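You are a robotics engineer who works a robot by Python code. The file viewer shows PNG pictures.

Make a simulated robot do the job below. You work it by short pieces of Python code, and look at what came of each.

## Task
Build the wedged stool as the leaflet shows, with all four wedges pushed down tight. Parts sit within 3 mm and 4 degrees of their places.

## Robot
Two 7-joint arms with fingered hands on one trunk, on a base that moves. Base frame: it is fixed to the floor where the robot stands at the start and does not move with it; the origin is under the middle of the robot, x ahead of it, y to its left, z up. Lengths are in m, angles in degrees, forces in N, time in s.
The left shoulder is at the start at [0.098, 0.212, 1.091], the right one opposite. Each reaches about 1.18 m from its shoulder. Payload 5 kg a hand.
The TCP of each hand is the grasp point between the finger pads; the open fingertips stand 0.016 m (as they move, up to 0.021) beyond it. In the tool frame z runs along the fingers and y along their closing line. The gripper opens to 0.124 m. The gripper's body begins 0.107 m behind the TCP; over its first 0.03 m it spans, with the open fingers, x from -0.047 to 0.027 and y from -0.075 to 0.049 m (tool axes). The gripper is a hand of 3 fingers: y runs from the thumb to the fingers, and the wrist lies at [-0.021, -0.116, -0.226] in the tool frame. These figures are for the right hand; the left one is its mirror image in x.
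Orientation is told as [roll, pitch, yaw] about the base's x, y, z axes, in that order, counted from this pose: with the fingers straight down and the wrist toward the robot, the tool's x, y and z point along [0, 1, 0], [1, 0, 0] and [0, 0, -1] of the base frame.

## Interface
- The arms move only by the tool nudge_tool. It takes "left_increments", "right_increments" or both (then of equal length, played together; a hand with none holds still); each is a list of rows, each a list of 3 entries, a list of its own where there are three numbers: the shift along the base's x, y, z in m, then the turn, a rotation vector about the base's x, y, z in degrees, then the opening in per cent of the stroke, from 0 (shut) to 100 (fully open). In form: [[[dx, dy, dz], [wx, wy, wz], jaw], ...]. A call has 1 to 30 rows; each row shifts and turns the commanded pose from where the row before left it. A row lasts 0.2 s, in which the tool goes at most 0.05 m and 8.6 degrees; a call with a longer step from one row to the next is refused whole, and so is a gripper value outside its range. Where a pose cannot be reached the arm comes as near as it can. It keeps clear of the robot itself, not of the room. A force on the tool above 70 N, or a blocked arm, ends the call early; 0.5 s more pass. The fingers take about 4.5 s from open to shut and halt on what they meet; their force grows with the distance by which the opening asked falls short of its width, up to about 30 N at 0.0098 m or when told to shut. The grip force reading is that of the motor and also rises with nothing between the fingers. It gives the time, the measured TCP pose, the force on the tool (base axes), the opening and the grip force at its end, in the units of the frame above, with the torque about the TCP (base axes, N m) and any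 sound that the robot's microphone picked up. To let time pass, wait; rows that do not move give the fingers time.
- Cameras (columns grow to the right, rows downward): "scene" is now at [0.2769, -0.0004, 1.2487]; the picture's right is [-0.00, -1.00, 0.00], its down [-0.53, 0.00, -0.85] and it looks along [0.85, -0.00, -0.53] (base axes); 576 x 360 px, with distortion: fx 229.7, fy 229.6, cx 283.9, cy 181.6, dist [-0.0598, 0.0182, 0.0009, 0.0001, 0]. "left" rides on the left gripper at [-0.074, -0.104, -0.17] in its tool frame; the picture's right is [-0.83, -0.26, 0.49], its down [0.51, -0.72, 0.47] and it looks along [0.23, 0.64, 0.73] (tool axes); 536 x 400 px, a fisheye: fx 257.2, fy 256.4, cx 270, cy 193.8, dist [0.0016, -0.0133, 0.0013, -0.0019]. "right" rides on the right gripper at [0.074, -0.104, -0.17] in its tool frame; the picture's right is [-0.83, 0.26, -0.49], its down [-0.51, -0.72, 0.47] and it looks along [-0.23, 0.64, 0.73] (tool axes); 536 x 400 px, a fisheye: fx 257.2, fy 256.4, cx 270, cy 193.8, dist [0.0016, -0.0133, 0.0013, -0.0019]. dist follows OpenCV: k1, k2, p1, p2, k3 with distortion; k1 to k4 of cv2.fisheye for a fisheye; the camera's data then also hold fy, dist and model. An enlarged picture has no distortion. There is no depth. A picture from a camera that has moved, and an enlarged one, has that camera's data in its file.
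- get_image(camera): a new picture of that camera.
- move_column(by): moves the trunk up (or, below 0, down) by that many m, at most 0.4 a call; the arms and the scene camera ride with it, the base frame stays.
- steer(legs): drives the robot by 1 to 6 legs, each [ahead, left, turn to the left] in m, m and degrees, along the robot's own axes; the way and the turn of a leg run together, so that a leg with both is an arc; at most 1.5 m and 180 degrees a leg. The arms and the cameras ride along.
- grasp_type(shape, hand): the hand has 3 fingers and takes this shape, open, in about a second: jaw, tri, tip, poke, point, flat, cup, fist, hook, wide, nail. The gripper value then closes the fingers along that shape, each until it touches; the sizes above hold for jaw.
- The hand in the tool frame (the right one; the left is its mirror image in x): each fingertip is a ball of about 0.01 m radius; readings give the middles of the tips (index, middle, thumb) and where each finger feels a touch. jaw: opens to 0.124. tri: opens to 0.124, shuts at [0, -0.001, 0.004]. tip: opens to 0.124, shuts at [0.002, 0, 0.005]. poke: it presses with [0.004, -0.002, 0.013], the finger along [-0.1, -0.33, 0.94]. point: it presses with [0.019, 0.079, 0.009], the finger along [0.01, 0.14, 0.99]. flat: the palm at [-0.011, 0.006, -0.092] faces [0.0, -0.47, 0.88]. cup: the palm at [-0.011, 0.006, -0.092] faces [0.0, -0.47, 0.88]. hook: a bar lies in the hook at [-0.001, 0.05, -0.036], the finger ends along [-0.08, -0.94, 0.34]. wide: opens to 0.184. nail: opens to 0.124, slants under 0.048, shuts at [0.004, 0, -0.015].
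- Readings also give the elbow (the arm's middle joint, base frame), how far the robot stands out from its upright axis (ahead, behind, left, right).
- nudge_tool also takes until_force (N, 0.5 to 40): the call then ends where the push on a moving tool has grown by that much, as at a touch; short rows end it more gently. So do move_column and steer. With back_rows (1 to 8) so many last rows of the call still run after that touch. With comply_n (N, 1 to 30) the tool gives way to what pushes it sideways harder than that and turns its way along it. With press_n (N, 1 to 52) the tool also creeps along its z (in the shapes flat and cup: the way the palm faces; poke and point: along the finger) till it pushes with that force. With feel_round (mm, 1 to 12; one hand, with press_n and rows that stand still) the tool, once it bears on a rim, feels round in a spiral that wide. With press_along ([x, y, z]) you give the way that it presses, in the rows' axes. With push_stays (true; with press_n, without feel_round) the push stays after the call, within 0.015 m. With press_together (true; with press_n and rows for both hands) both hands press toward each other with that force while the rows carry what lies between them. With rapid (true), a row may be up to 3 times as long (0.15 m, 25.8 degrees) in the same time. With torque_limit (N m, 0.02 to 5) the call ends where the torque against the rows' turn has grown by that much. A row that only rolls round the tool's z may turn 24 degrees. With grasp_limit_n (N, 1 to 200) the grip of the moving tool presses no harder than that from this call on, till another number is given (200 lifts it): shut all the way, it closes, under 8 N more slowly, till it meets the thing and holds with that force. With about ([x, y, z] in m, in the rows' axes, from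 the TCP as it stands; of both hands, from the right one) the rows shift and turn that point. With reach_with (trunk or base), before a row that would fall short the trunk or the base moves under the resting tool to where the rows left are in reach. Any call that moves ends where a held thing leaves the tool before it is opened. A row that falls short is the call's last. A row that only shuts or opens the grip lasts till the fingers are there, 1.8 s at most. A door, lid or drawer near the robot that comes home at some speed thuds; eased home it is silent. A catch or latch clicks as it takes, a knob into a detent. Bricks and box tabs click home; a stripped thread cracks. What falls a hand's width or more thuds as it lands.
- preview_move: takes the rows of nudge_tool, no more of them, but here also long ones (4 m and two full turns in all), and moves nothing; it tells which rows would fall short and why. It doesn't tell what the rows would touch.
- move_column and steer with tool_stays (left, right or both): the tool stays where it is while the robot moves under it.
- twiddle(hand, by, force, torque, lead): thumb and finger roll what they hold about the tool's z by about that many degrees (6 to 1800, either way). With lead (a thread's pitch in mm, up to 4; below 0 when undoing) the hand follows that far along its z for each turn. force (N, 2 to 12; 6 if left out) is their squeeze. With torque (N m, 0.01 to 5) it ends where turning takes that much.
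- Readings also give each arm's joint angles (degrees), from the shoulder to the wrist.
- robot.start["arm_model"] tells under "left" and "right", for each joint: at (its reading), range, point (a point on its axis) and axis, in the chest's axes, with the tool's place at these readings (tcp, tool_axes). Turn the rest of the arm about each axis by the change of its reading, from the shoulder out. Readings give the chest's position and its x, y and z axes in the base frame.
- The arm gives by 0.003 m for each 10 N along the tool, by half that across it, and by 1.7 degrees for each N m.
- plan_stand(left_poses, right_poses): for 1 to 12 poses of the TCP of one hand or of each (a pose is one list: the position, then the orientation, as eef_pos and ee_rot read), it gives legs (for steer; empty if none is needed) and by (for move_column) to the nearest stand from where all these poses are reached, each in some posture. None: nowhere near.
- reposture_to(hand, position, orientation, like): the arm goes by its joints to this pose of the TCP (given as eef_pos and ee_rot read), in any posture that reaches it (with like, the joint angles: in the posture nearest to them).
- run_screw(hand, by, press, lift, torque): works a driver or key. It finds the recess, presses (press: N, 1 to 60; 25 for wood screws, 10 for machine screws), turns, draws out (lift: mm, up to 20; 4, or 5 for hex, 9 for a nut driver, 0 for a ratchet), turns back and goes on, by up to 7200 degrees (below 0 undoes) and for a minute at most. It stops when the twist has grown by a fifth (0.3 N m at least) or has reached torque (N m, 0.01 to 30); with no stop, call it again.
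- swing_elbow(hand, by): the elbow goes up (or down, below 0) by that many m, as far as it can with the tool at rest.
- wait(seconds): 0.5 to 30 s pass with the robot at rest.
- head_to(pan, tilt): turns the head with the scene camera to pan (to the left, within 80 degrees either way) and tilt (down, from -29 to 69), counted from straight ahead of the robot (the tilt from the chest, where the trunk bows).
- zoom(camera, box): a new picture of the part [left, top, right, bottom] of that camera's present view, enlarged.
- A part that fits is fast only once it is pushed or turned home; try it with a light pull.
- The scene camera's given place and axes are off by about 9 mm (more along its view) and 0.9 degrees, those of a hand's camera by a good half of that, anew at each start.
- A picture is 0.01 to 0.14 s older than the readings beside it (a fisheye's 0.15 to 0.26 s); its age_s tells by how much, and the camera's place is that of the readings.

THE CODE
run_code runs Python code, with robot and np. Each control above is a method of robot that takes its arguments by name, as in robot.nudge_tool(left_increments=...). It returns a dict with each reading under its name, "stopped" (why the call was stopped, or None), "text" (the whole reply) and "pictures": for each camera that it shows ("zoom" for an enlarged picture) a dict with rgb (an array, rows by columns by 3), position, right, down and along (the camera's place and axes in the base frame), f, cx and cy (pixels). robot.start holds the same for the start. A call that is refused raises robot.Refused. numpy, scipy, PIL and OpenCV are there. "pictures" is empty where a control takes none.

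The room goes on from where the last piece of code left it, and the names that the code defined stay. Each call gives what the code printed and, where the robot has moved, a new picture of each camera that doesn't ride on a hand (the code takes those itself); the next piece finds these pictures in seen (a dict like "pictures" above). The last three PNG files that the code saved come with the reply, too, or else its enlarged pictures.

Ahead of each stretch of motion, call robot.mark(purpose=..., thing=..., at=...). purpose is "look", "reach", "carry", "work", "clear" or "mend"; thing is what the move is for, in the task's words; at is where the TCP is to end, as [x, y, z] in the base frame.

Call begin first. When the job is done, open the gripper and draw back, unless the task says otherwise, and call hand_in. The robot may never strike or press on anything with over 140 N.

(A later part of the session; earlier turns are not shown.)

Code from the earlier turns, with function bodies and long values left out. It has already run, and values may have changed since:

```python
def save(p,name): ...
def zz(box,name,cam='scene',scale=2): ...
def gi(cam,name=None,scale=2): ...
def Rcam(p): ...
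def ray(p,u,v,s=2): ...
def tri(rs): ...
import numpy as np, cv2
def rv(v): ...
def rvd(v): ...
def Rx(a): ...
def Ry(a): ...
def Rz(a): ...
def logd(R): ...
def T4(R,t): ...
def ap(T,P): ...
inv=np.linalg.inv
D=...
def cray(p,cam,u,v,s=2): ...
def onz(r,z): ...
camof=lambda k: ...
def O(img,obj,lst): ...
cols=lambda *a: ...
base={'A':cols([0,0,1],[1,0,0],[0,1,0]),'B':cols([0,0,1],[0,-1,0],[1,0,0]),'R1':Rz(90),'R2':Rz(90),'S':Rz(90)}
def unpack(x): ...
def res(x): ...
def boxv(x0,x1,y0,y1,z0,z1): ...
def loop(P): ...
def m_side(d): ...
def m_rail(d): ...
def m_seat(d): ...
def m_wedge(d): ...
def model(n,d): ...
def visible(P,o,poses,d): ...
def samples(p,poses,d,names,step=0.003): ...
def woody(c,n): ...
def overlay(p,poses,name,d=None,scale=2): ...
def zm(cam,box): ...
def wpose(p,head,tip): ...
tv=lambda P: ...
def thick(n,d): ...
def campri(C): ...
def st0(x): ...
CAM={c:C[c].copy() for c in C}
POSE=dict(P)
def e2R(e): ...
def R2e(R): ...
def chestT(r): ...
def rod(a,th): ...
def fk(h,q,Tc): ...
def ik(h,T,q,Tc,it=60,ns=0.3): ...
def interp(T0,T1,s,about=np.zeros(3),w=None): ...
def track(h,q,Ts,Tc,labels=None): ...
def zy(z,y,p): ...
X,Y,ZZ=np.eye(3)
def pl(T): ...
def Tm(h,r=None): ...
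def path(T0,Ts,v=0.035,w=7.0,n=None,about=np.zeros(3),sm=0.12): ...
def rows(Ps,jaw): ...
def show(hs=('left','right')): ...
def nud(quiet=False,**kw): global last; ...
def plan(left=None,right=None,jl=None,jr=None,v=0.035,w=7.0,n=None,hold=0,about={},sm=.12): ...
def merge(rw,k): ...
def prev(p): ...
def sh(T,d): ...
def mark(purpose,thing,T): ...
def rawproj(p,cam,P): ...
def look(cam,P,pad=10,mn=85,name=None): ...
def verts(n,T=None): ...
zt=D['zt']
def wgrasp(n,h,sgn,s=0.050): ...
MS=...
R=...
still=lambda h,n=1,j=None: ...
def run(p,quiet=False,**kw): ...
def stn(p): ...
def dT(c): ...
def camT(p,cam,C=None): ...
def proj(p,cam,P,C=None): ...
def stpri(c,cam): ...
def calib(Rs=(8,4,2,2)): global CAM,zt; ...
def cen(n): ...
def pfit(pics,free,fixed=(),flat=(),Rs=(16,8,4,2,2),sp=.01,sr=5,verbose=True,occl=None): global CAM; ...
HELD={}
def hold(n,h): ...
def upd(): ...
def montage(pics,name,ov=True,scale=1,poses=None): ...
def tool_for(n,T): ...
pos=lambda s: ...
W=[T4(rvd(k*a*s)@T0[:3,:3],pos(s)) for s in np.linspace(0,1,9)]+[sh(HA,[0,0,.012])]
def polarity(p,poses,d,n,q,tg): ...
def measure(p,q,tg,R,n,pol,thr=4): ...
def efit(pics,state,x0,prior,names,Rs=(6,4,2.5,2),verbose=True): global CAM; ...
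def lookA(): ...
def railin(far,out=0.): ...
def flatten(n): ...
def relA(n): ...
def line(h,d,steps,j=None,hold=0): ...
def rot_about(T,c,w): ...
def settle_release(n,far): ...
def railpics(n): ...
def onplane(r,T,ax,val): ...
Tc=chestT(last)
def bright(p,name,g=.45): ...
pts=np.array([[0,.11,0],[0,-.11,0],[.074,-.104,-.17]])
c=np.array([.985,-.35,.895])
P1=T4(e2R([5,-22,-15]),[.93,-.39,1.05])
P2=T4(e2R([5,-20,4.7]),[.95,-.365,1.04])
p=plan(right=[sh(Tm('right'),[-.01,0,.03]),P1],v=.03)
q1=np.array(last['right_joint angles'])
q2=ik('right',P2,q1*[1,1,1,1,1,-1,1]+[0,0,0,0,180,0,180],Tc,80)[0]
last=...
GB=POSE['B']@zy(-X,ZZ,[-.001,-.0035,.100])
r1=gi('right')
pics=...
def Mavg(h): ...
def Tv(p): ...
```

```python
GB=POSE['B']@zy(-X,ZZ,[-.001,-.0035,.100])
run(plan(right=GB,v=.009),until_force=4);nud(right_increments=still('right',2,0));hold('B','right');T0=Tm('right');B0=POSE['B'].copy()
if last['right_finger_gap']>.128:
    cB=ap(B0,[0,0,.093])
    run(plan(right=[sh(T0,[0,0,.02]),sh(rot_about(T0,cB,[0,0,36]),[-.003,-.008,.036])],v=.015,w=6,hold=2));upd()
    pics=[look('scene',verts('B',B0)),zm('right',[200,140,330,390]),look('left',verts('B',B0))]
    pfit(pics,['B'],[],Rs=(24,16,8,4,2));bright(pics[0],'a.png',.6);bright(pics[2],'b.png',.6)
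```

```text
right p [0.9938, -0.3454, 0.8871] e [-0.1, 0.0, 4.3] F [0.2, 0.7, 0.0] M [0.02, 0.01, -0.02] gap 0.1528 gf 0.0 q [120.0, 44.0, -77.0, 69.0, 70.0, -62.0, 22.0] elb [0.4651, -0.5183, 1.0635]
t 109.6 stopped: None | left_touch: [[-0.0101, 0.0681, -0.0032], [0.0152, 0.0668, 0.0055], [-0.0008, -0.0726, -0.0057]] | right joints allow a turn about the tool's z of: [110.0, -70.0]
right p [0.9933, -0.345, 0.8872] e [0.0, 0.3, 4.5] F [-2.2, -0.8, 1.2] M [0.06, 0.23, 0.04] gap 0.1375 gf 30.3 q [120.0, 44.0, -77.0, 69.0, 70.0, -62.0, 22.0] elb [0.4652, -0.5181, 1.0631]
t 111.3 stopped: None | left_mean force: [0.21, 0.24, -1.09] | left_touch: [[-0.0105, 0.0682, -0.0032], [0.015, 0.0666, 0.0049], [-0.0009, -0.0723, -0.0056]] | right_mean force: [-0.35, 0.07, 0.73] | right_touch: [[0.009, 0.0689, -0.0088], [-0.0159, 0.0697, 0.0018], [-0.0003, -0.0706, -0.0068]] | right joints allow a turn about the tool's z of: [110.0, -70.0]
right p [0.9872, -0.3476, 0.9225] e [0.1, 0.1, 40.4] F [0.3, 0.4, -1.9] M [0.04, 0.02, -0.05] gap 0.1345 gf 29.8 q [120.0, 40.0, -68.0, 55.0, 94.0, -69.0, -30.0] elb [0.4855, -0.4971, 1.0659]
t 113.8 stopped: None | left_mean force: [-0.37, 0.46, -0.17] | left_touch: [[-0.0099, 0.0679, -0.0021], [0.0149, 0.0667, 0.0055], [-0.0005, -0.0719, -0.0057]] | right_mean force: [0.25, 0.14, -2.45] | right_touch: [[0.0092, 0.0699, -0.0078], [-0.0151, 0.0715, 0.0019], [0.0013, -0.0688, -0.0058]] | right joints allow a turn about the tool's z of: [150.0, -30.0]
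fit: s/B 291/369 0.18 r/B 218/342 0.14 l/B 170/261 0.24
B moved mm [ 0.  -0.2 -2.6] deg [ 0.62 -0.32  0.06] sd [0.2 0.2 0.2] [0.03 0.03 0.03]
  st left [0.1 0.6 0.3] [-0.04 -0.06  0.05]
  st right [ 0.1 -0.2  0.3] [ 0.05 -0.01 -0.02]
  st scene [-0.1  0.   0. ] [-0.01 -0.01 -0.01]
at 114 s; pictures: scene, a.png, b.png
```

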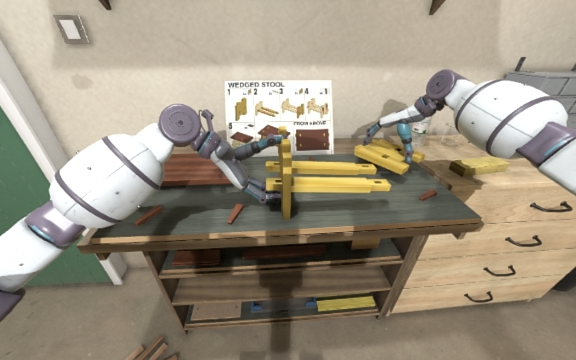

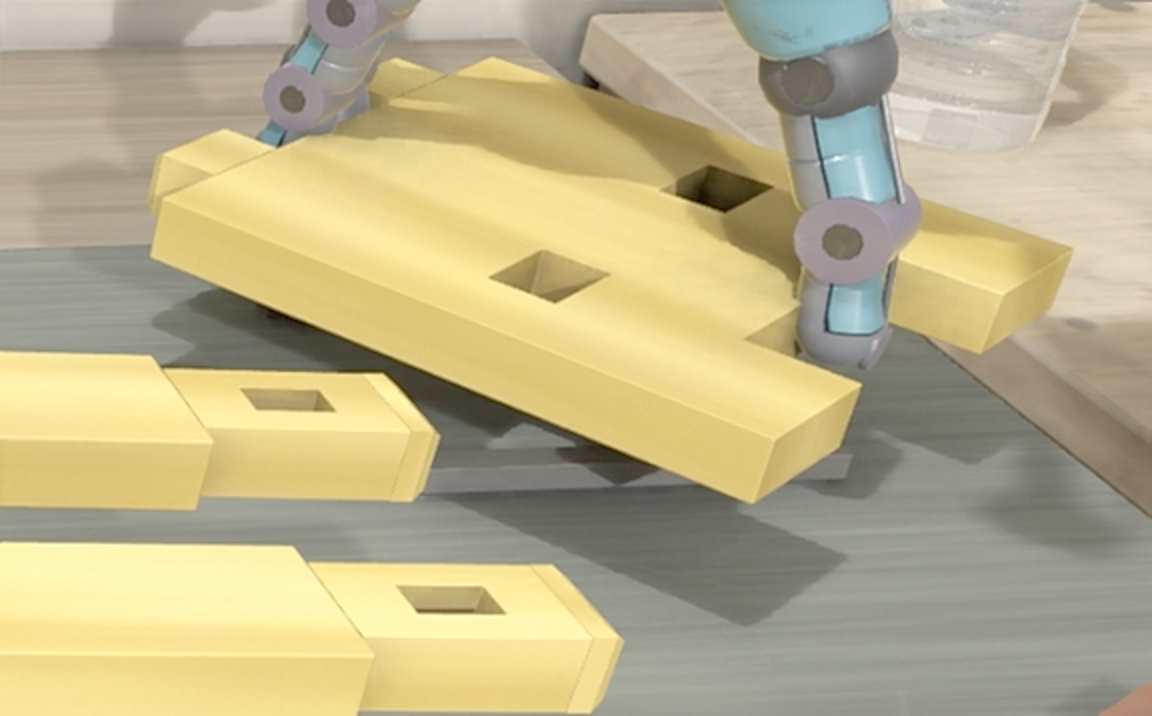

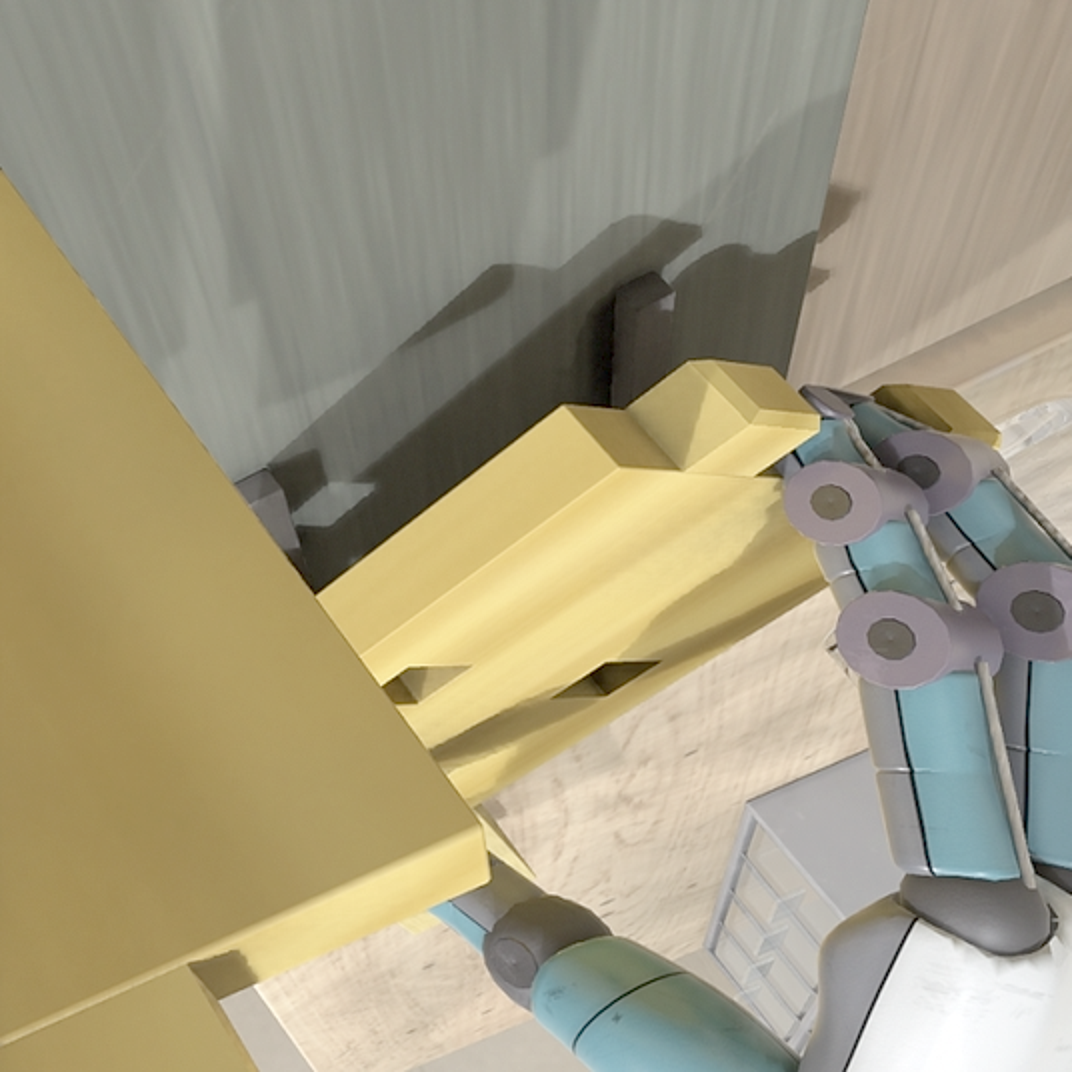

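```python
for uv in ((616,290),(672,292),(268,468)): print(onz(cray(pics[2],'left',*uv),zt+(.008 if uv[0]==672 else 0)))
print(onz(cray(pics[0],'scene',847,477),zt),onz(cray(pics[0],'scene',425,495),zt))
hold('B','right')
def Bflat(hd,c,dz=0): 
    R=Rz(hd)@base['B'];return T4(R,np.array([c[0],c[1],B0[2,3]+dz])-R@[0,0,.1])
for hd in (70,76,82,88):
    print(hd,end=' ');prev(plan(right=tool_for('B',Bflat(hd,[.978,-.35]))))
```

```text
[ 1.036  -0.2928  0.8702]
[ 1.0442 -0.2898  0.8782]
[ 0.9413 -0.3022  0.8702]
[ 0.9423 -0.4232  0.8702] [ 0.9304 -0.3051  0.8702]
70 7 rows; preview: every row is in reach
right fingertips at the last pose, as now bent (base frame): [[0.996, -0.275, 0.889], [1.018, -0.283, 0.887], [0.95, -0.423, 0.891]]
76 8 rows; preview: every row is in reach
right fingertips at the last pose, as now bent (base frame): [[0.988, -0.274, 0.889], [1.01, -0.28, 0.887], [0.957, -0.426, 0.891]]
82 8 rows; preview: every row is in reach
right fingertips at the last pose, as now bent (base frame): [[0.98, -0.273, 0.889], [1.003, -0.276, 0.887], [0.965, -0.428, 0.891]]
88 9 rows; preview: every row is in reach
right fingertips at the last pose, as now bent (base frame): [[0.972, -0.274, 0.889], [0.995, -0.275, 0.887], [0.973, -0.429, 0.891]]
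at 114 s; pictures: scene
```

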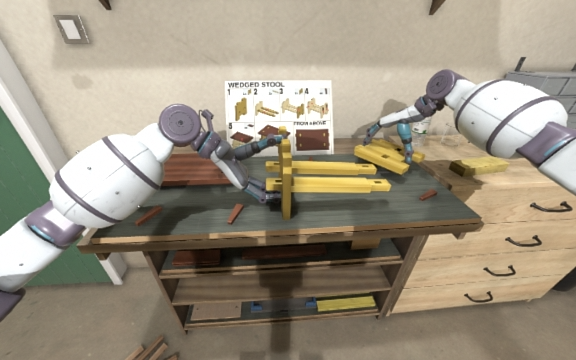

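```python
Bt=Bflat(84,[.982,-.353]);H=tool_for('B',Bt);mark('mend','second side',H)
p=plan(right=[sh(H,[0,0,.016]),sh(H,[0,0,.005])],v=.015,w=6);t=prev(p);assert 'every row' in t;run(p,quiet=True)
run(plan(right=sh(H,[0,0,-.003]),v=.004),until_force=2.5);upd();del HELD['B']
nud(right_increments=still('right',1,83),quiet=True)
R=POSE['B'][:3,:3]@base['B'].T;POSE['B']=Bflat(logd(R)[2],ap(POSE['B'],[0,0,.1]))
GB=POSE['B']@zy(-X,-ZZ,[-.001,.002,.100]);T0=Tm('right');mark('reach','second side',GB)
W=[sh(T0,[0,0,.035])]+[T4(e2R([0,0,a]),[x,-.355,T0[2,3]+.045]) for a,x in ((50,.975),(0,.97),(-60,.975))]+[sh(GB,[0,0,.03])]
p=plan(right=W,v=.03,w=7.8,n=28,hold=2);print(max(np.linalg.norm(r[1]) for r in p['right_increments']));t=prev(p);assert 'every row' in t;run(p)
pics=[look('scene',verts('B')),zm('right',[200,140,330,390]),look('left',verts('B')),look('left',verts('W3'))]
pfit(pics,['B'],['W3'],flat=['B'],Rs=(24,16,8,4,2));montage(pics[:4],'a.png')
print(ap(inv(POSE['B'])@Tv(pics[1]),last['right_fingertips']),ap(inv(POSE['B'])@Tm('right'),last['right_fingertips']))
```

```text
11 rows; preview: right hand would fall short: row 10 (row 10: the arm is stretched; short by 0.004 m and 1.0 degrees; the last pose is in reach with the trunk moved by -0.05 m; with reach_with the robot looks for a place from which the rows are in reach)
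right fingertips at the last pose, as now bent (base frame): [[0.981, -0.276, 0.894], [1.004, -0.279, 0.892], [0.972, -0.431, 0.896]]
Traceback (most recent call last):
  File "code55", line 3, in <module>
    p=plan(right=[sh(H,[0,0,.016]),sh(H,[0,0,.005])],v=.015,w=6);t=prev(p);assert 'every row' in t;run(p,quiet=True)
                                                                                  ^^^^^^^^^^^^^^^^
AssertionError
at 114 s; pictures: scene
```

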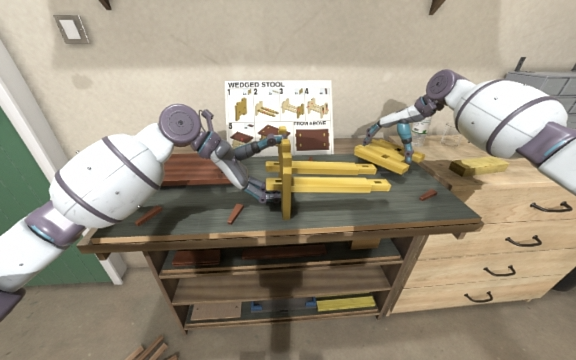

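```python
Bt=Bflat(79,[.976,-.350]);H=tool_for('B',Bt);mark('mend','second side',H)
p=plan(right=[sh(H,[0,0,.016]),sh(H,[0,0,.005])],v=.015,w=6);t=prev(p);assert 'every row' in t;run(p)
run(plan(right=sh(H,[0,0,-.003]),v=.004),until_force=2.5);upd();del HELD['B']
nud(right_increments=still('right',1,83),quiet=True)
R=POSE['B'][:3,:3]@base['B'].T;POSE['B']=Bflat(logd(R)[2],ap(POSE['B'],[0,0,.1]))
GB=POSE['B']@zy(-X,-ZZ,[-.001,.002,.100]);T0=Tm('right');mark('reach','second side',GB)
W=[sh(T0,[0,0,.035])]+[T4(e2R([0,0,a]),[x,-.355,T0[2,3]+.045]) for a,x in ((50,.97),(0,.965),(-60,.97))]+[sh(GB,[0,0,.03])]
p=plan(right=W,v=.03,w=7.8,n=28,hold=2);print(max(np.linalg.norm(r[1]) for r in p['right_increments']));t=prev(p);assert 'every row' in t;run(p)
pics=[look('scene',verts('B')),zm('right',[200,140,330,390]),look('left',verts('B')),look('left',verts('W3'))]
pfit(pics,['B'],['W3'],flat=['B'],Rs=(24,16,8,4,2));montage(pics[:4],'a.png')
print(ap(inv(POSE['B'])@Tv(pics[1]),last['right_fingertips']),ap(inv(POSE['B'])@Tm('right'),last['right_fingertips']))
```

```text
10 rows; preview: every row is in reach
right fingertips at the last pose, as now bent (base frame): [[0.982, -0.273, 0.894], [1.005, -0.278, 0.892], [0.959, -0.427, 0.896]]
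right p [0.9749, -0.3517, 0.8938] e [-0.3, 0.9, 78.7] F [0.3, -0.8, -2.6] M [-0.01, -0.03, 0.01] gap 0.1339 gf 29.6 q [122.0, 28.0, -65.0, 27.0, 103.0, -91.0, -79.0] elb [0.5358, -0.4064, 1.0797]
t 116.4 stopped: None | left_touch: [[-0.0097, 0.0675, -0.0029], [0.0141, 0.0675, 0.0051], [-0.0009, -0.0713, -0.0056]] | right_touch: [[0.0092, 0.07, -0.007], [-0.0144, 0.0699, 0.0023], [0.0001, -0.0698, -0.0064]] | right joints allow a turn about the tool's z of: [200.0, 0.0]
right p [0.9744, -0.3487, 0.889] e [-0.2, 0.8, 79.0] F [-0.9, 0.8, -1.8] M [0.03, 0.02, -0.02] gap 0.1339 gf 29.9 q [122.0, 28.0, -64.0, 27.0, 103.0, -91.0, -80.0] elb [0.5369, -0.4046, 1.0753]
t 117.8 stopped: stopped in row 3 (right hand): the force on the tool changed by as much as was asked; the commanded pose now lies on the row's line, as far along as the tool got | left_touch: [[-0.0105, 0.0676, -0.0022], [0.0147, 0.0677, 0.0045], [-0.0008, -0.0718, -0.006]] | right_touch: [[0.0088, 0.0686, -0.0073], [-0.0152, 0.07, 0.0033], [0.0009, -0.0697, -0.0067]] | right joints allow a turn about the tool's z of: [200.0, 0.0] | stopped in row 3 (right hand): the force on the tool changed by as much as was asked; the commanded pose now lies on the row's line, as far along as the tool got
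7.343223195788239
30 rows; preview: every row is in reach
right fingertips at the last pose, as now bent (base frame): [[0.97, -0.436, 0.923], [0.947, -0.432, 0.921], [0.995, -0.265, 0.924]]
right p [0.9791, -0.3505, 0.9164] e [-0.1, 0.2, -100.9] F [0.0, 0.6, 1.0] M [0.0, 0.0, 0.01] gap 0.1529 gf 0.0 q [125.0, 21.0, -78.0, 42.0, 46.0, -114.0, 112.0] elb [0.5559, -0.3536, 1.0921]
t 125.2 stopped: None | left_mean force: [-0.08, 0.19, -0.99] | left_touch: [[-0.01, 0.0687, -0.0034], [0.0152, 0.0676, 0.0052], [-0.001, -0.0712, -0.0062]] | right_mean force: [-0.01, -0.48, 0.0] | right joints allow a turn about the tool's z of: [10.0, -180.0]
fit: s/B 228/317 0.18 r/B 181/378 0.20 l/B 168/241 0.19 l/W3 71/74 0.21
B moved mm [-3.1 -2.2 -0. ] deg [-0.    0.    0.04] sd [ 0.1  0.2 10. ] [5.   5.   0.03]
  st left [0.  1.  0.5] [-0.02 -0.09  0.13]
  st right [-0.8 -1.4  0.6] [ 0.09 -0.04  0.06]
  st scene [-0.1  0.1 -0. ] [-0.01 -0.04 -0.  ]
[[ 0.0337  0.0147  0.0147]
 [ 0.0329 -0.0099  0.0155]
 [ 0.0354  0.0058  0.1884]] [[ 0.0338  0.0143  0.0147]
 [ 0.0331 -0.0103  0.0154]
 [ 0.0358  0.0055  0.1883]]
at 125 s; pictures: scene, a.png
```

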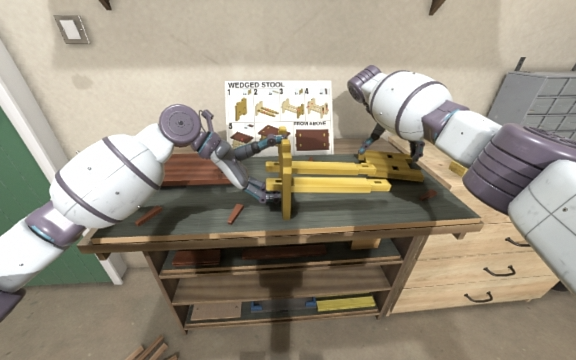

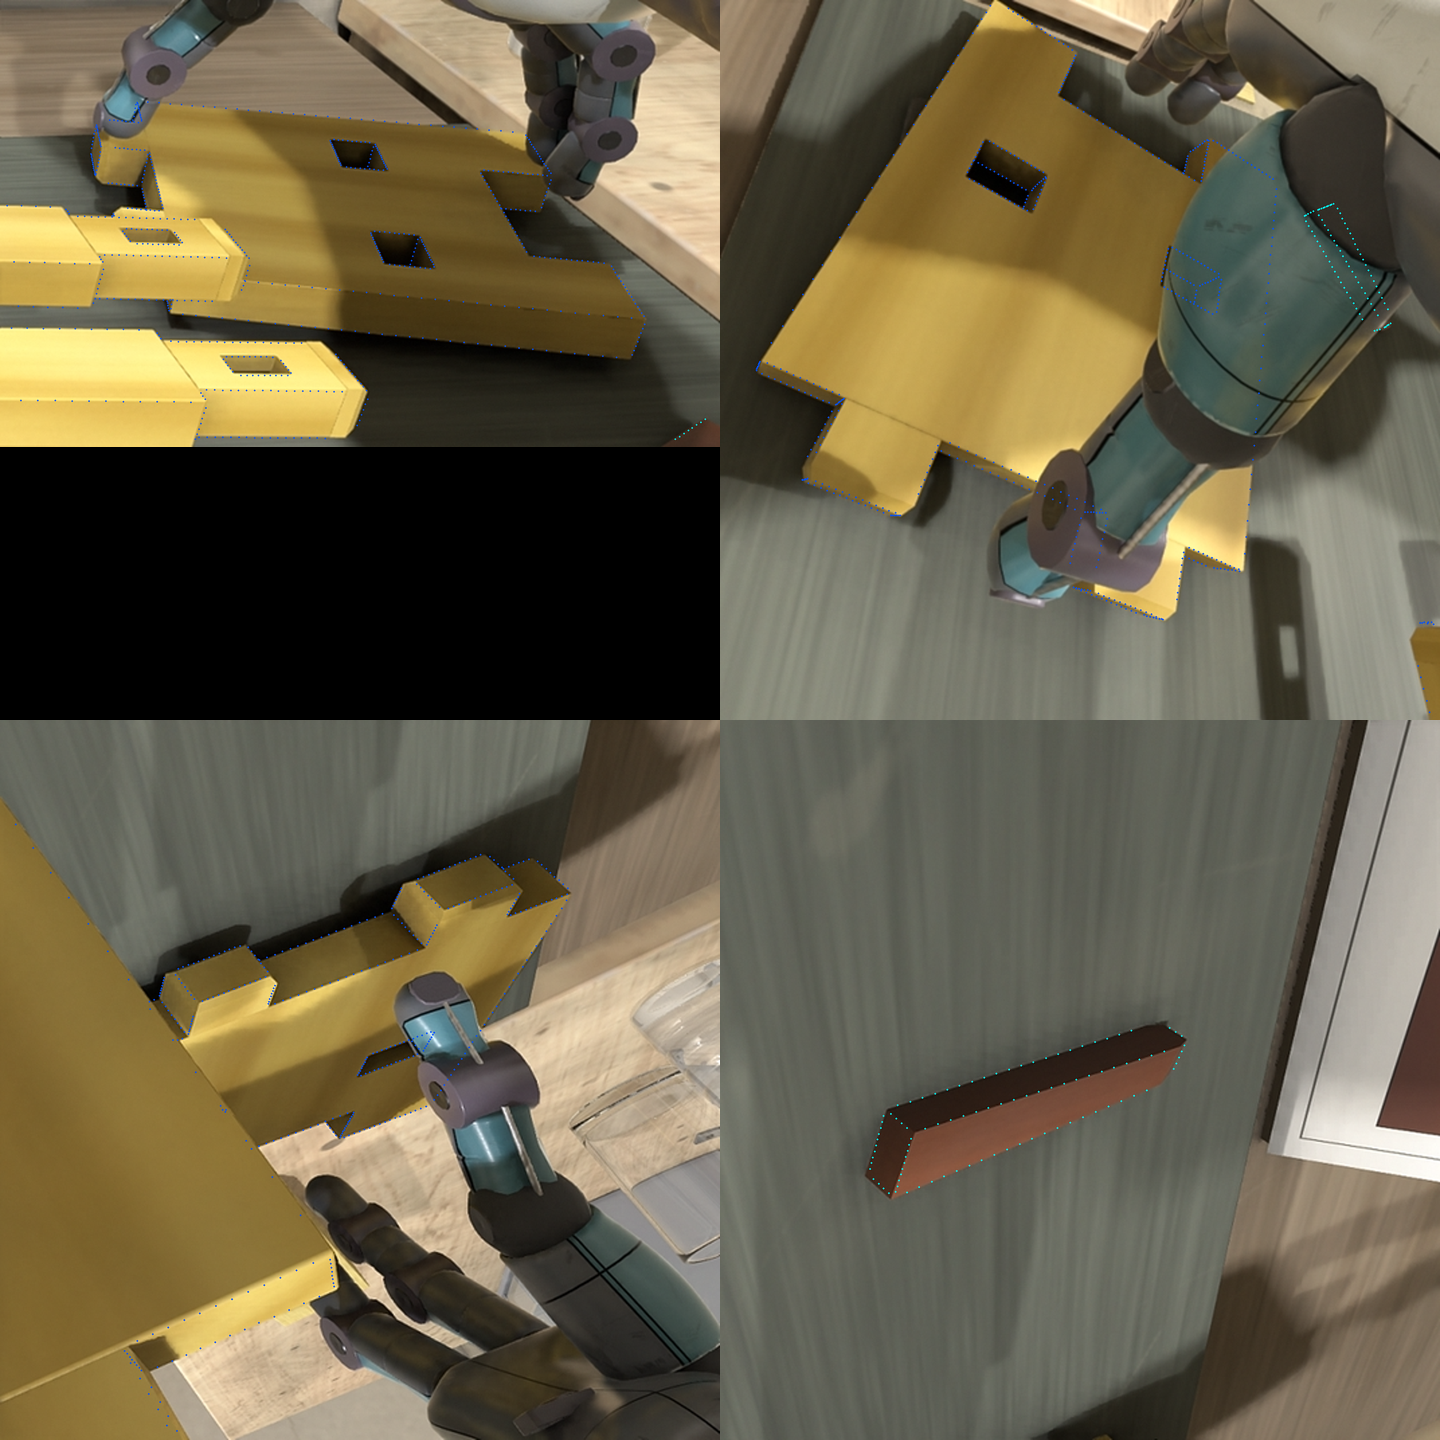

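```python
ends=lambda:np.r_[ap(POSE['R1'],[[-.16,0,0],[-.05,0,0]]),ap(POSE['R2'],[[-.16,0,0],[-.05,0,0]])]
gi('right','b.png')
pics=[look('scene',np.r_[verts('A'),verts('R1')]),look('scene',ends()),zm('right',[290,320,410,400]),lookA(),look('scene',ap(POSE['A'],[[.05,0,.03],[-.05,0,.13]])),zm('right',[200,140,330,390]),look('scene',verts('B'))]
pfit(pics,['A','R1','R2'],['W3','B'],Rs=(16,8,4,2));montage(pics[:4],'a.png');relA('R1');relA('R2')
def endsA():
    for n in('R1','R2'): print(n,'free end in A',(ap(inv(POSE['A'])@POSE[n],[-D['L'],0,0])*1000).round(1),'world',ap(POSE[n],[-D['L'],0,0]))
endsA()
```

```text
fit: s/A 215/285 0.31 s/R1 231/233 0.24 s/R2 226/237 0.27 s/W3 27/31 0.58 s/B 181/265 0.24 s/R1 126/128 0.32 s/R2 128/136 0.20 s/B 157/214 0.21 r/R1 26/82 0.18 r/B 30/34 0.31 l/A 179/271 0.21 l/R1 69/76 0.20 l/W3 73/74 0.30 l/B 180/237 0.13 s/A 112/126 0.42 s/R1 110/112 0.47 s/R2 101/106 0.33 s/W3 29/31 0.64 r/B 184/378 0.20 s/R1 92/95 0.17 s/R2 92/100 0.16 s/B 226/316 0.19
A moved mm [ 0.4  0.3 -0.2] deg [-0.01 -0.02  0.22] sd [0.1 0.1 0.1] [0.03 0.03 0.03]
R1 moved mm [-0.1  0.8  0.3] deg [0.06 0.11 0.46] sd [0.1 0.  0.1] [0.02 0.09 0.03]
R2 moved mm [ 0.9  0.1 -0.3] deg [-0.01  0.15  0.22] sd [0.3 0.1 0.2] [0.08 0.09 0.12]
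  st left [-0.4  0.7  0.5] [-0.03 -0.04  0.19]
  st right [-0.8 -1.4  0.7] [ 0.1  -0.08  0.03]
  st scene [-0.3 -0.  -0.2] [-0.01 -0.03  0.02]
R1 tip in A (mm) out,y,z [-55.3  -0.1   2.6] rot [-0.5 -3.4 -0.5]
R2 tip in A (mm) out,y,z [-55.2  -2.6   1.3] rot [-0.4 -3.2 -0.1]
R1 free end in A [-267.9  -42.7   63. ] world [ 0.8471 -0.2589  0.9333]
R2 free end in A [-268.   43.   63.] world [ 0.7617 -0.2668  0.9332]
at 125 s; pictures: b.png, a.png
```

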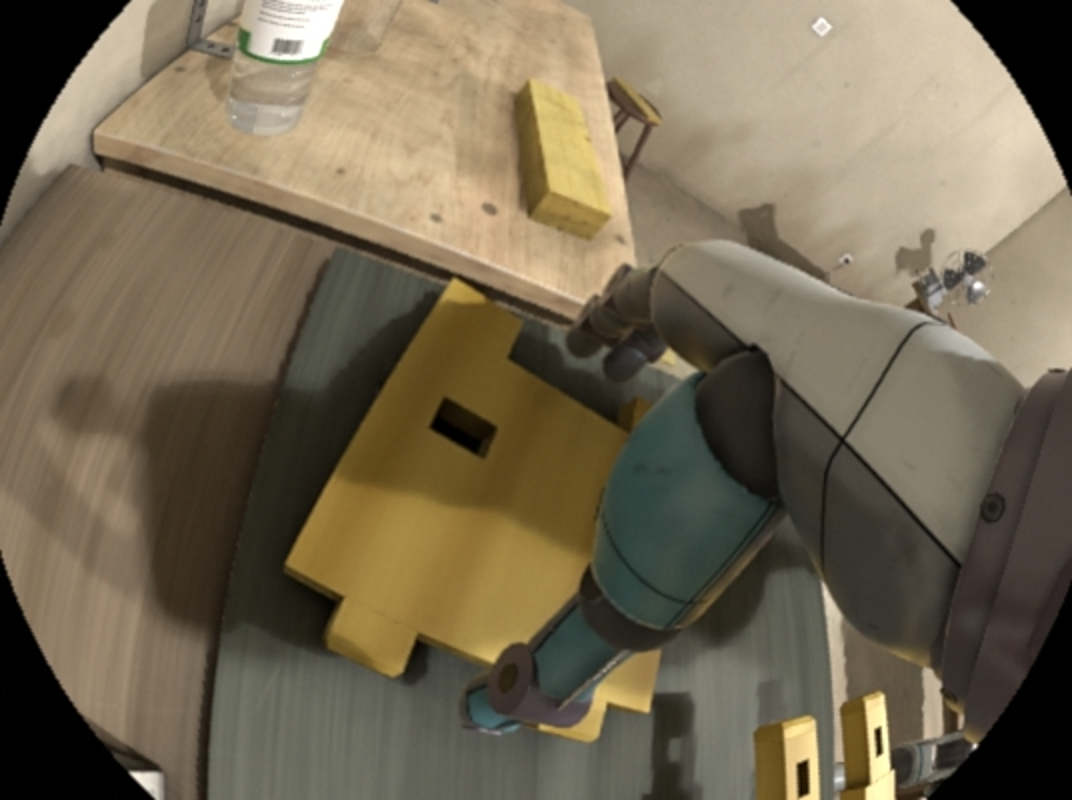

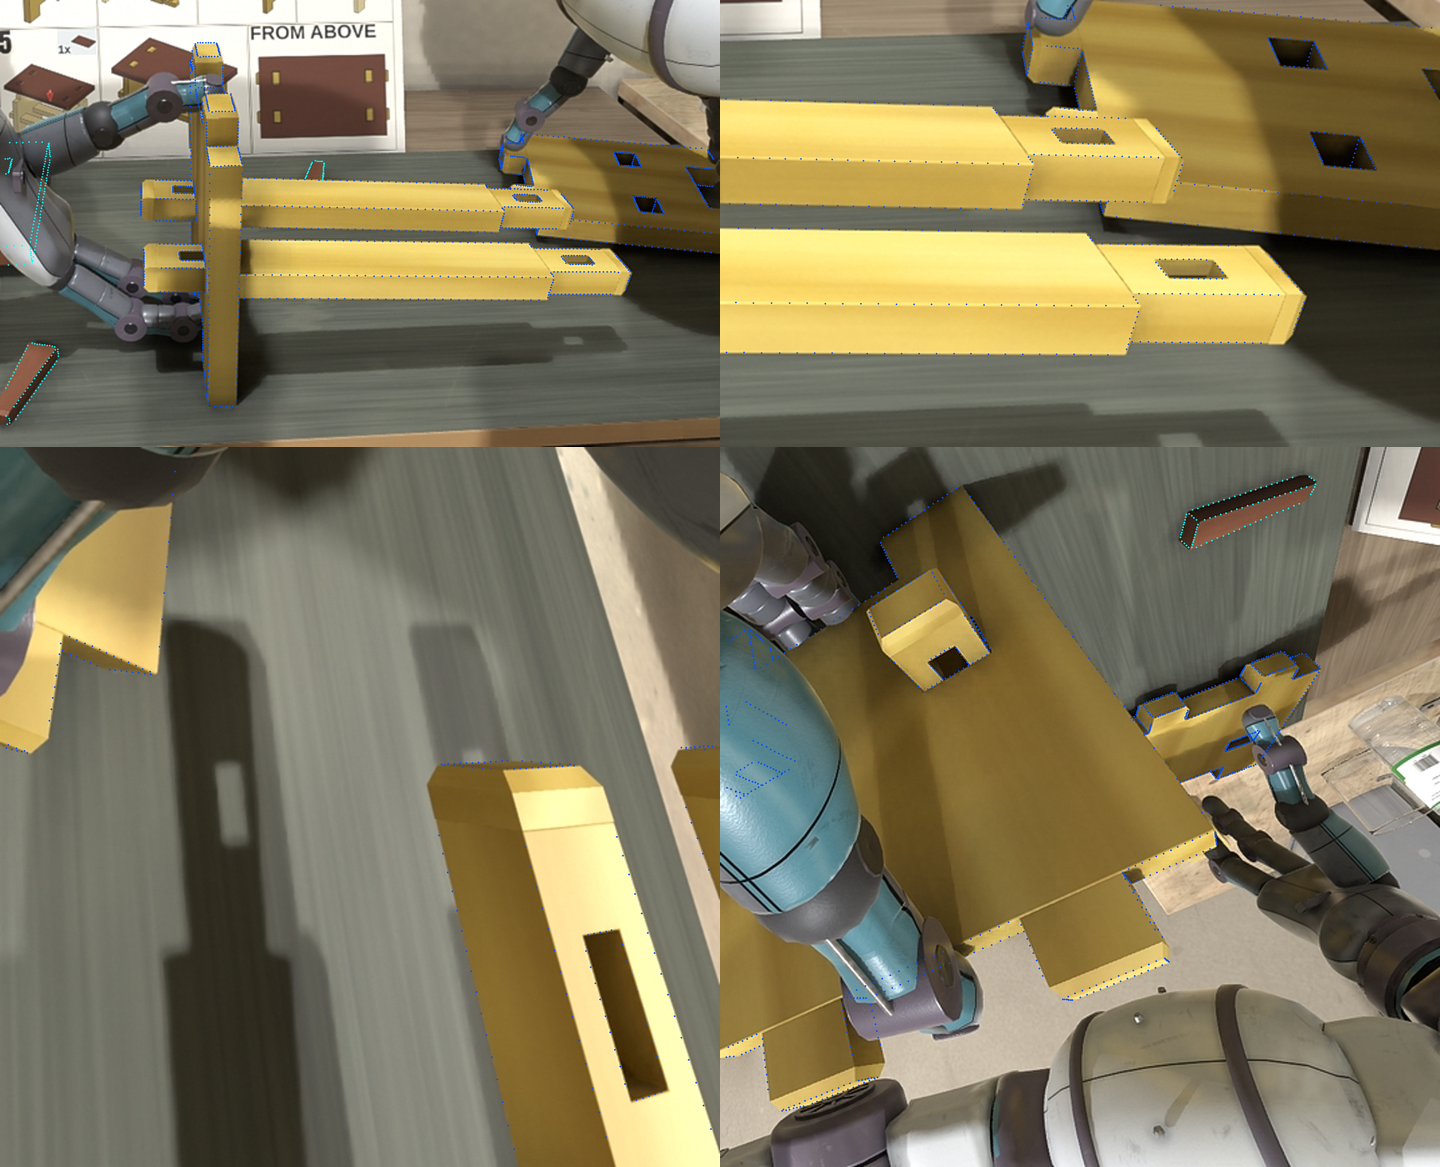

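```python
pics[2]=zm('right',[372,335,452,400])
pfit(pics,['A','R1','R2'],['W3','B'],Rs=(24,16,8,4,2));montage(pics[:4],'a.png');relA('R1');relA('R2');endsA()
```

```text
fit: s/A 216/285 0.31 s/R1 230/233 0.24 s/R2 228/237 0.28 s/W3 27/31 0.57 s/B 180/265 0.22 s/R1 126/128 0.31 s/R2 128/136 0.21 s/B 157/214 0.22 r/R1 42/109 0.55 r/R2 53/115 0.65 l/A 180/271 0.21 l/R1 69/76 0.19 l/W3 73/74 0.30 l/B 180/237 0.13 s/A 111/126 0.43 s/R1 112/112 0.47 s/R2 99/106 0.32 s/W3 29/31 0.62 r/B 185/378 0.20 s/R1 92/95 0.17 s/R2 92/100 0.17 s/B 225/316 0.19
A moved mm [-0. -0. -0.] deg [-0.   -0.    0.01] sd [0.1 0.1 0.1] [0.03 0.03 0.03]
R1 moved mm [-0. -0. -0.] deg [-0.01  0.01 -0.01] sd [0.1 0.  0.1] [0.02 0.09 0.03]
R2 moved mm [ 0.1 -0.  -0.1] deg [-0.06  0.   -0.09] sd [0.2 0.1 0.1] [0.06 0.09 0.09]
  st left [-0.4  0.7  0.5] [-0.02 -0.04  0.19]
  st right [-0.9 -1.4  0.7] [ 0.09 -0.05  0.03]
  st scene [-0.2  0.  -0.2] [-0.01 -0.03  0.02]
R1 tip in A (mm) out,y,z [-55.3  -0.1   2.6] rot [-0.4 -3.4 -0.5]
R2 tip in A (mm) out,y,z [-55.2  -2.9   1.1] rot [-0.4 -3.1 -0.2]
R1 free end in A [-267.9  -42.7   63. ] world [ 0.847  -0.2589  0.9333]
R2 free end in A [-268.1   43.2   63. ] world [ 0.7615 -0.2668  0.9333]
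at 125 s; pictures: a.png
```

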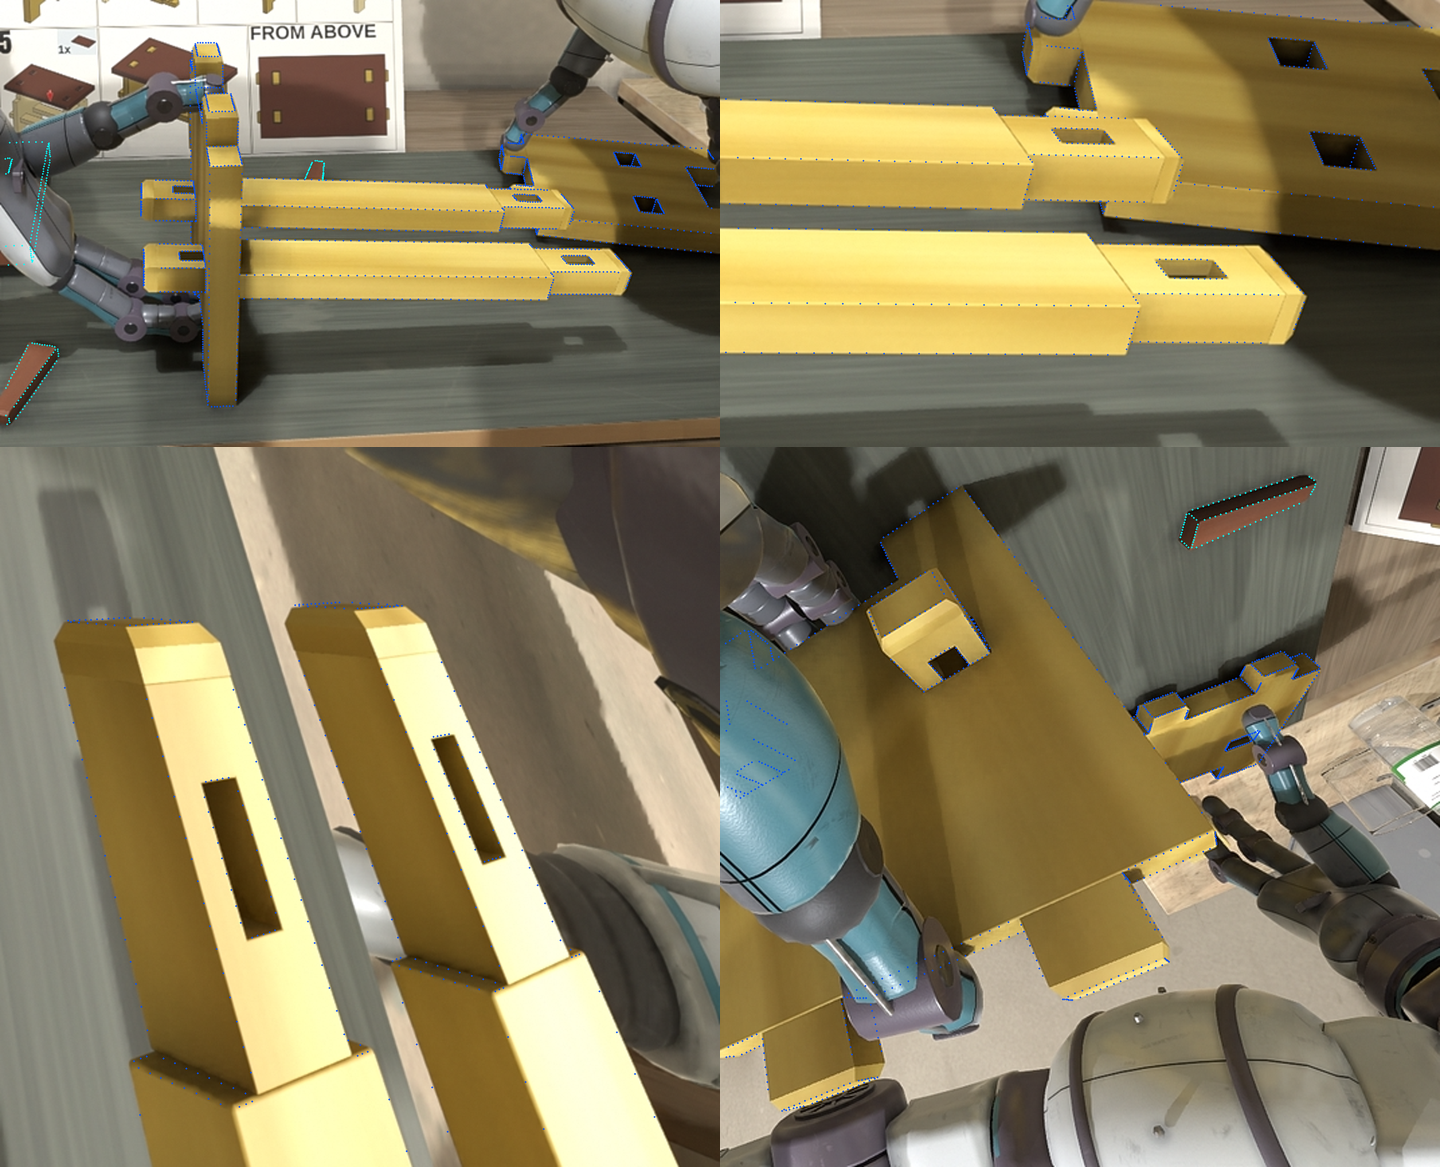

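```python
GB=POSE['B']@zy(-X,-ZZ,[-.001,.002,.100]);mark('reach','second side',GB)
run(plan(right=GB,v=.009),until_force=4,quiet=True);nud(right_increments=still('right',2,0));hold('B','right');T0=Tm('right')
assert last['right_finger_gap']>.128
cA=ap(POSE['A'],[D['T']/2,0,0]);wA=4.3*POSE['A'][:3,1]
NP={n:rot_about(POSE[n],cA,wA) for n in('A','R1','R2')};HL=rot_about(Tm('left'),cA,wA)
def Bmate(P,gap,yaw=0,dy=0,dz=0):
    e=(ap(P['R1'],[-D['L'],0,0])+ap(P['R2'],[-D['L'],0,0]))/2;x=-(P['R1'][:3,0]+P['R2'][:3,0]);x/=np.linalg.norm(x)
    y=ap(P['R1'],[-D['L'],0,0])-ap(P['R2'],[-D['L'],0,0]);y[2]=0;y-=x*(x@y);y/=np.linalg.norm(y)
    return T4(cols(x,y,np.cross(x,y)),e)@T4(Rz(yaw),[gap,dy,dz])@T4(np.eye(3),[D['T']/2,0,-D['hz']])
Bt=Bmate(NP,.012);print(Bt);H=tool_for('B',Bt);mark('carry','second side',H)
mid=lambda s,p:T4(interp(T0,H,s)[:3,:3],p)
W=[sh(T0,[-.003,0,.03]),mid(.35,[.94,-.355,.985]),mid(.8,[.87,-.335,1.005]),sh(H,[.005,-.025,.018]),H]
for T in path(T0,W,.025,6.5)[::2]:
    v=verts('B',T@HELD['B'][1]);vs=np.concatenate([v[::2]*(1-t)+v[1::2]*t for t in np.linspace(0,1,12)])
    print(T[:3,3],'low %.3f'%(v[:,2].min()-zt),'rail %.3f'%np.linalg.norm(vs[:,None]-verts('R1')[None],axis=2).min())
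p=plan(right=W,left=HL,v=.025,w=6.5,hold=3);t=prev(p)
```

```text
right p [0.9752, -0.3511, 0.8878] e [0.1, 0.2, -100.7] F [-0.1, -0.1, 3.4] M [0.24, -0.12, 0.04] gap 0.1359 gf 30.0 q [123.0, 22.0, -78.0, 45.0, 47.0, -113.0, 114.0] elb [0.5521, -0.3603, 1.0769]
t 128.7 stopped: None | left_mean force: [0.18, 0.29, -1.25] | left_touch: [[-0.0098, 0.0684, -0.0037], [0.0141, 0.0672, 0.0053], [-0.0007, -0.0722, -0.0064]] | right_mean force: [0.05, -0.46, 1.29] | right_touch: [[0.0086, 0.0689, -0.0083], [-0.0159, 0.0704, 0.0017], [-0.0002, -0.0708, -0.0061]] | right joints allow a turn about the tool's z of: [20.0, -180.0]
[[ 0.0842  0.9964 -0.0016  0.8056]
 [-0.9963  0.0843  0.0168 -0.2794]
 [ 0.0169  0.0001  0.9999  0.8752]
 [ 0.      0.      0.      1.    ]]
[ 0.9752 -0.3511  0.8878] low 0.008 rail 0.054
[ 0.9725 -0.3512  0.9093] low 0.028 rail 0.042
[ 0.9615 -0.3524  0.9401] low 0.041 rail 0.030
[ 0.9486 -0.3539  0.9669] low 0.046 rail 0.053
[ 0.9327 -0.3528  0.9865] low 0.047 rail 0.083
[ 0.9112 -0.3468  0.9932] low 0.038 rail 0.091
[ 0.8895 -0.3406  0.9994] low 0.034 rail 0.091
[ 0.8646 -0.3315  1.0031] low 0.032 rail 0.079
[ 0.8266 -0.3104  0.9957] low 0.024 rail 0.047
[ 0.8086 -0.283   0.9787] low 0.008 rail 0.014
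22 rows; preview: every row is in reach
left fingertips at the last pose, as now bent (base frame): [[0.79, 0.012, 0.894], [0.766, 0.006, 0.894], [0.78, 0.02, 1.048]]
right fingertips at the last pose, as now bent (base frame): [[0.815, -0.278, 0.897], [0.791, -0.279, 0.898], [0.807, -0.278, 1.052]]
at 129 s; pictures: scene
```

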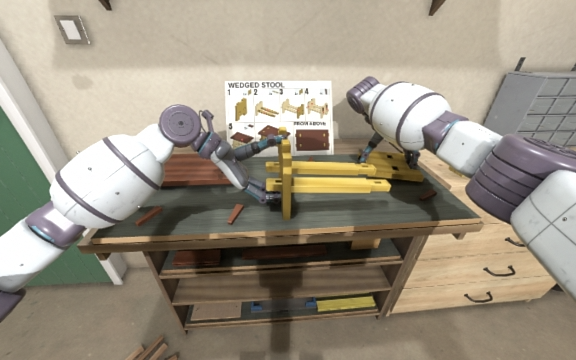

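```python
W=[sh(T0,[0,-.003,.03]),mid(.35,[.945,-.368,.985]),mid(.8,[.87,-.335,1.005]),sh(H,[.005,-.025,.018]),H]
p=plan(right=W,left=HL,v=.025,w=6.5,hold=3);t=prev(p);assert 'every row' in t;run(p);upd();POSE.update(NP)
def joint_pri(P,side=('A',),s=.0002):
    r=[]
    for sd in side:
        for n in('R1','R2'):
            T=inv(P[sd])@P[n];o,d=T[:3,3],T[:3,0];c=o-d*o[0]/d[0];r+=[(abs(c[1])-D['hy'])/s,(c[2]-D['hz'])/s]
    return np.array(r)*3
def pfit(pics,free,fixed=(),flat=(),Rs=(16,8,4,2,2),sp=.01,sr=5,verbose=True,extra=None):
    global CAM
    pics=[p for p in pics if p is not None];S=sorted({stn(p) for p in pics});P0={n:POSE[n].copy() for n in POSE};nf=len(free)
    def st(x):
        C=dict(CAM);P=dict(P0)
        for j,n in enumerate(free):
            a=x[6*j:6*j+6]*([1,1,0,0,0,1] if n in flat else 1);c=ap(P0[n],cen(n));R=rv(a[3:]);P[n]=T4(R,c-R@c+a[:3])@P0[n]
        for j,s in enumerate(S): C[s]=x[6*(nf+j):6*(nf+j)+6]
        return D,C,(lambda p:P)
    def pri(x): return np.r_[x[:6*nf]/np.tile([sp]*3+[np.radians(sr)]*3,nf),np.concatenate([stpri(x[6*(nf+j):6*(nf+j)+6],s[0])*3 for j,s in enumerate(S)]),extra(st(x)[2](None)) if extra else []]
    x=efit(pics,st,np.zeros(6*(nf+len(S))),pri,list(free)+list(fixed),Rs=Rs,verbose=verbose);_,C,pf=st(x);P=pf(None);CAM=C
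    for j,n in enumerate(free):
        POSE[n]=P[n];print(n,'moved mm',(x[6*j:6*j+3]*1000).round(1),'deg',np.degrees(x[6*j+3:6*j+6]).round(2),'sd',(efit.sd[6*j:6*j+3]*1000).round(1),np.degrees(efit.sd[6*j+3:6*j+6]).round(2))
    if verbose:
        for s in S: print('  st',s[0],(C[s][:3]*1000).round(1),np.degrees(C[s][3:]).round(2))
def matepics():
    return [look('scene',np.r_[verts('A'),verts('B')]),look('scene',np.r_[ends(),ap(POSE['B'],[[0,-.085,.08]])]),zm('right',[115,135,300,360]),lookA(),look('scene',verts('B')),look('scene',verts('A')),look('right',verts('W3'))]
def relB():
    for n in('R1','R2'):
        T=inv(POSE['B'])@POSE[n];t=ap(T,[-D['L'],0,0]);print(n,'end in B (mm) gap,y(far+),z',np.round([-t[0]*1000-D['T']*500,(abs(t[1])-D['hy'])*1000*np.sign(t[1]),(t[2]-D['hz'])*1000],1),'rot',logd(T[:3,:3]@Rz(180)).round(1))
pics=matepics();pfit(pics,['A','R1','R2','B'],['W3','W2'],Rs=(30,16,8,4,2),extra=joint_pri);montage(pics[:4],'a.png');relA('R1');relA('R2');relB()
```

```text
22 rows; preview: every row is in reach
left fingertips at the last pose, as now bent (base frame): [[0.79, 0.012, 0.894], [0.766, 0.006, 0.894], [0.78, 0.02, 1.048]]
right fingertips at the last pose, as now bent (base frame): [[0.815, -0.278, 0.897], [0.791, -0.279, 0.898], [0.807, -0.278, 1.052]]
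left p [0.7799, 0.0157, 0.968] e [-175.2, 87.6, -80.3] F [-0.4, -0.2, 0.6] M [0.17, -0.02, 0.0] gap 0.1346 gf 30.0 q [91.0, 40.0, -43.0, 101.0, 101.0, -71.0, 141.0] elb [0.4267, 0.504, 0.9]
right p [0.8063, -0.2797, 0.9743] e [1.8, 88.8, -83.6] F [-0.1, 0.1, -2.1] M [-0.04, -0.05, 0.0] gap 0.1338 gf 30.1 q [100.0, 54.0, -48.0, 77.0, 121.0, -92.0, 109.0] elb [0.3833, -0.5851, 0.9868]
t 133.2 stopped: None | left_mean force: [-0.93, -0.15, 0.19] | left_touch: [[-0.0106, 0.0684, -0.0033], [0.0149, 0.0668, 0.0057], [-0.001, -0.0725, -0.006]] | right_mean force: [0.11, 0.03, -2.15] | right_touch: [[0.0098, 0.0702, -0.0075], [-0.015, 0.0697, 0.002], [0.0004, -0.0695, -0.0065]] | left joints allow a turn about the tool's z of: [360.0, -80.0] | right joints allow a turn about the tool's z of: [50.0, -210.0]
fit: s/A 201/281 0.33 s/R1 226/227 0.16 s/R2 231/234 0.18 s/B 302/337 0.31 s/W3 13/16 0.09 s/R1 118/119 0.30 s/R2 127/129 0.27 s/B 137/156 0.53 r/A 146/159 0.36 r/B 194/276 0.23 r/W3 73/74 0.13 l/A 181/278 0.23 l/R1 63/73 0.31 l/B 107/129 0.34 l/W3 73/74 0.34 s/R1 145/145 0.19 s/R2 148/151 0.20 s/B 304/337 0.33 s/W3 14/16 0.18 s/A 204/281 0.32 s/R1 211/212 0.16 s/R2 165/166 0.19 s/W3 14/16 0.03 s/W2 68/70 0.10 r/W3 72/74 0.46
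A moved mm [ 1.3 -1.  -0.3] deg [0.17 0.14 0.05] sd [0.1 0.1 0.1] [0.03 0.03 0.04]
R1 moved mm [ 1.4 -0.8 -0.5] deg [ 0.17 -0.14 -0.02] sd [0.1 0.1 0.1] [0.03 0.11 0.05]
R2 moved mm [-0.5 -0.7  0.5] deg [ 0.45 -0.12  0.52] sd [0.1 0.1 0.1] [0.04 0.1  0.05]
B moved mm [ 0.7 -0.3  0.4] deg [-0.89 -0.39  0.56] sd [0.1 0.1 0.1] [0.03 0.02 0.03]
  st left [-0.1  0.8  0.4] [-0.1  -0.04  0.31]
  st right [-0.5 -0.8 -1.1] [ 0.11 -0.05  0.04]
  st scene [ 0.1 -0.  -0.1] [-0.01  0.01 -0.01]
R1 tip in A (mm) out,y,z [-55.3  -0.3   2.7] rot [-0.7 -3.4 -0.6]
R2 tip in A (mm) out,y,z [-55.6   0.2   2.8] rot [-0.7 -3.4  0.3]
R1 end in B (mm) gap,y(far+),z [13.  -0.2  0. ] rot [ 0.4  1.6 -0.6]
R2 end in B (mm) gap,y(far+),z [13.3  3.8  0.6] rot [0.3 1.7 0.2]
at 133 s; pictures: scene, a.png
```

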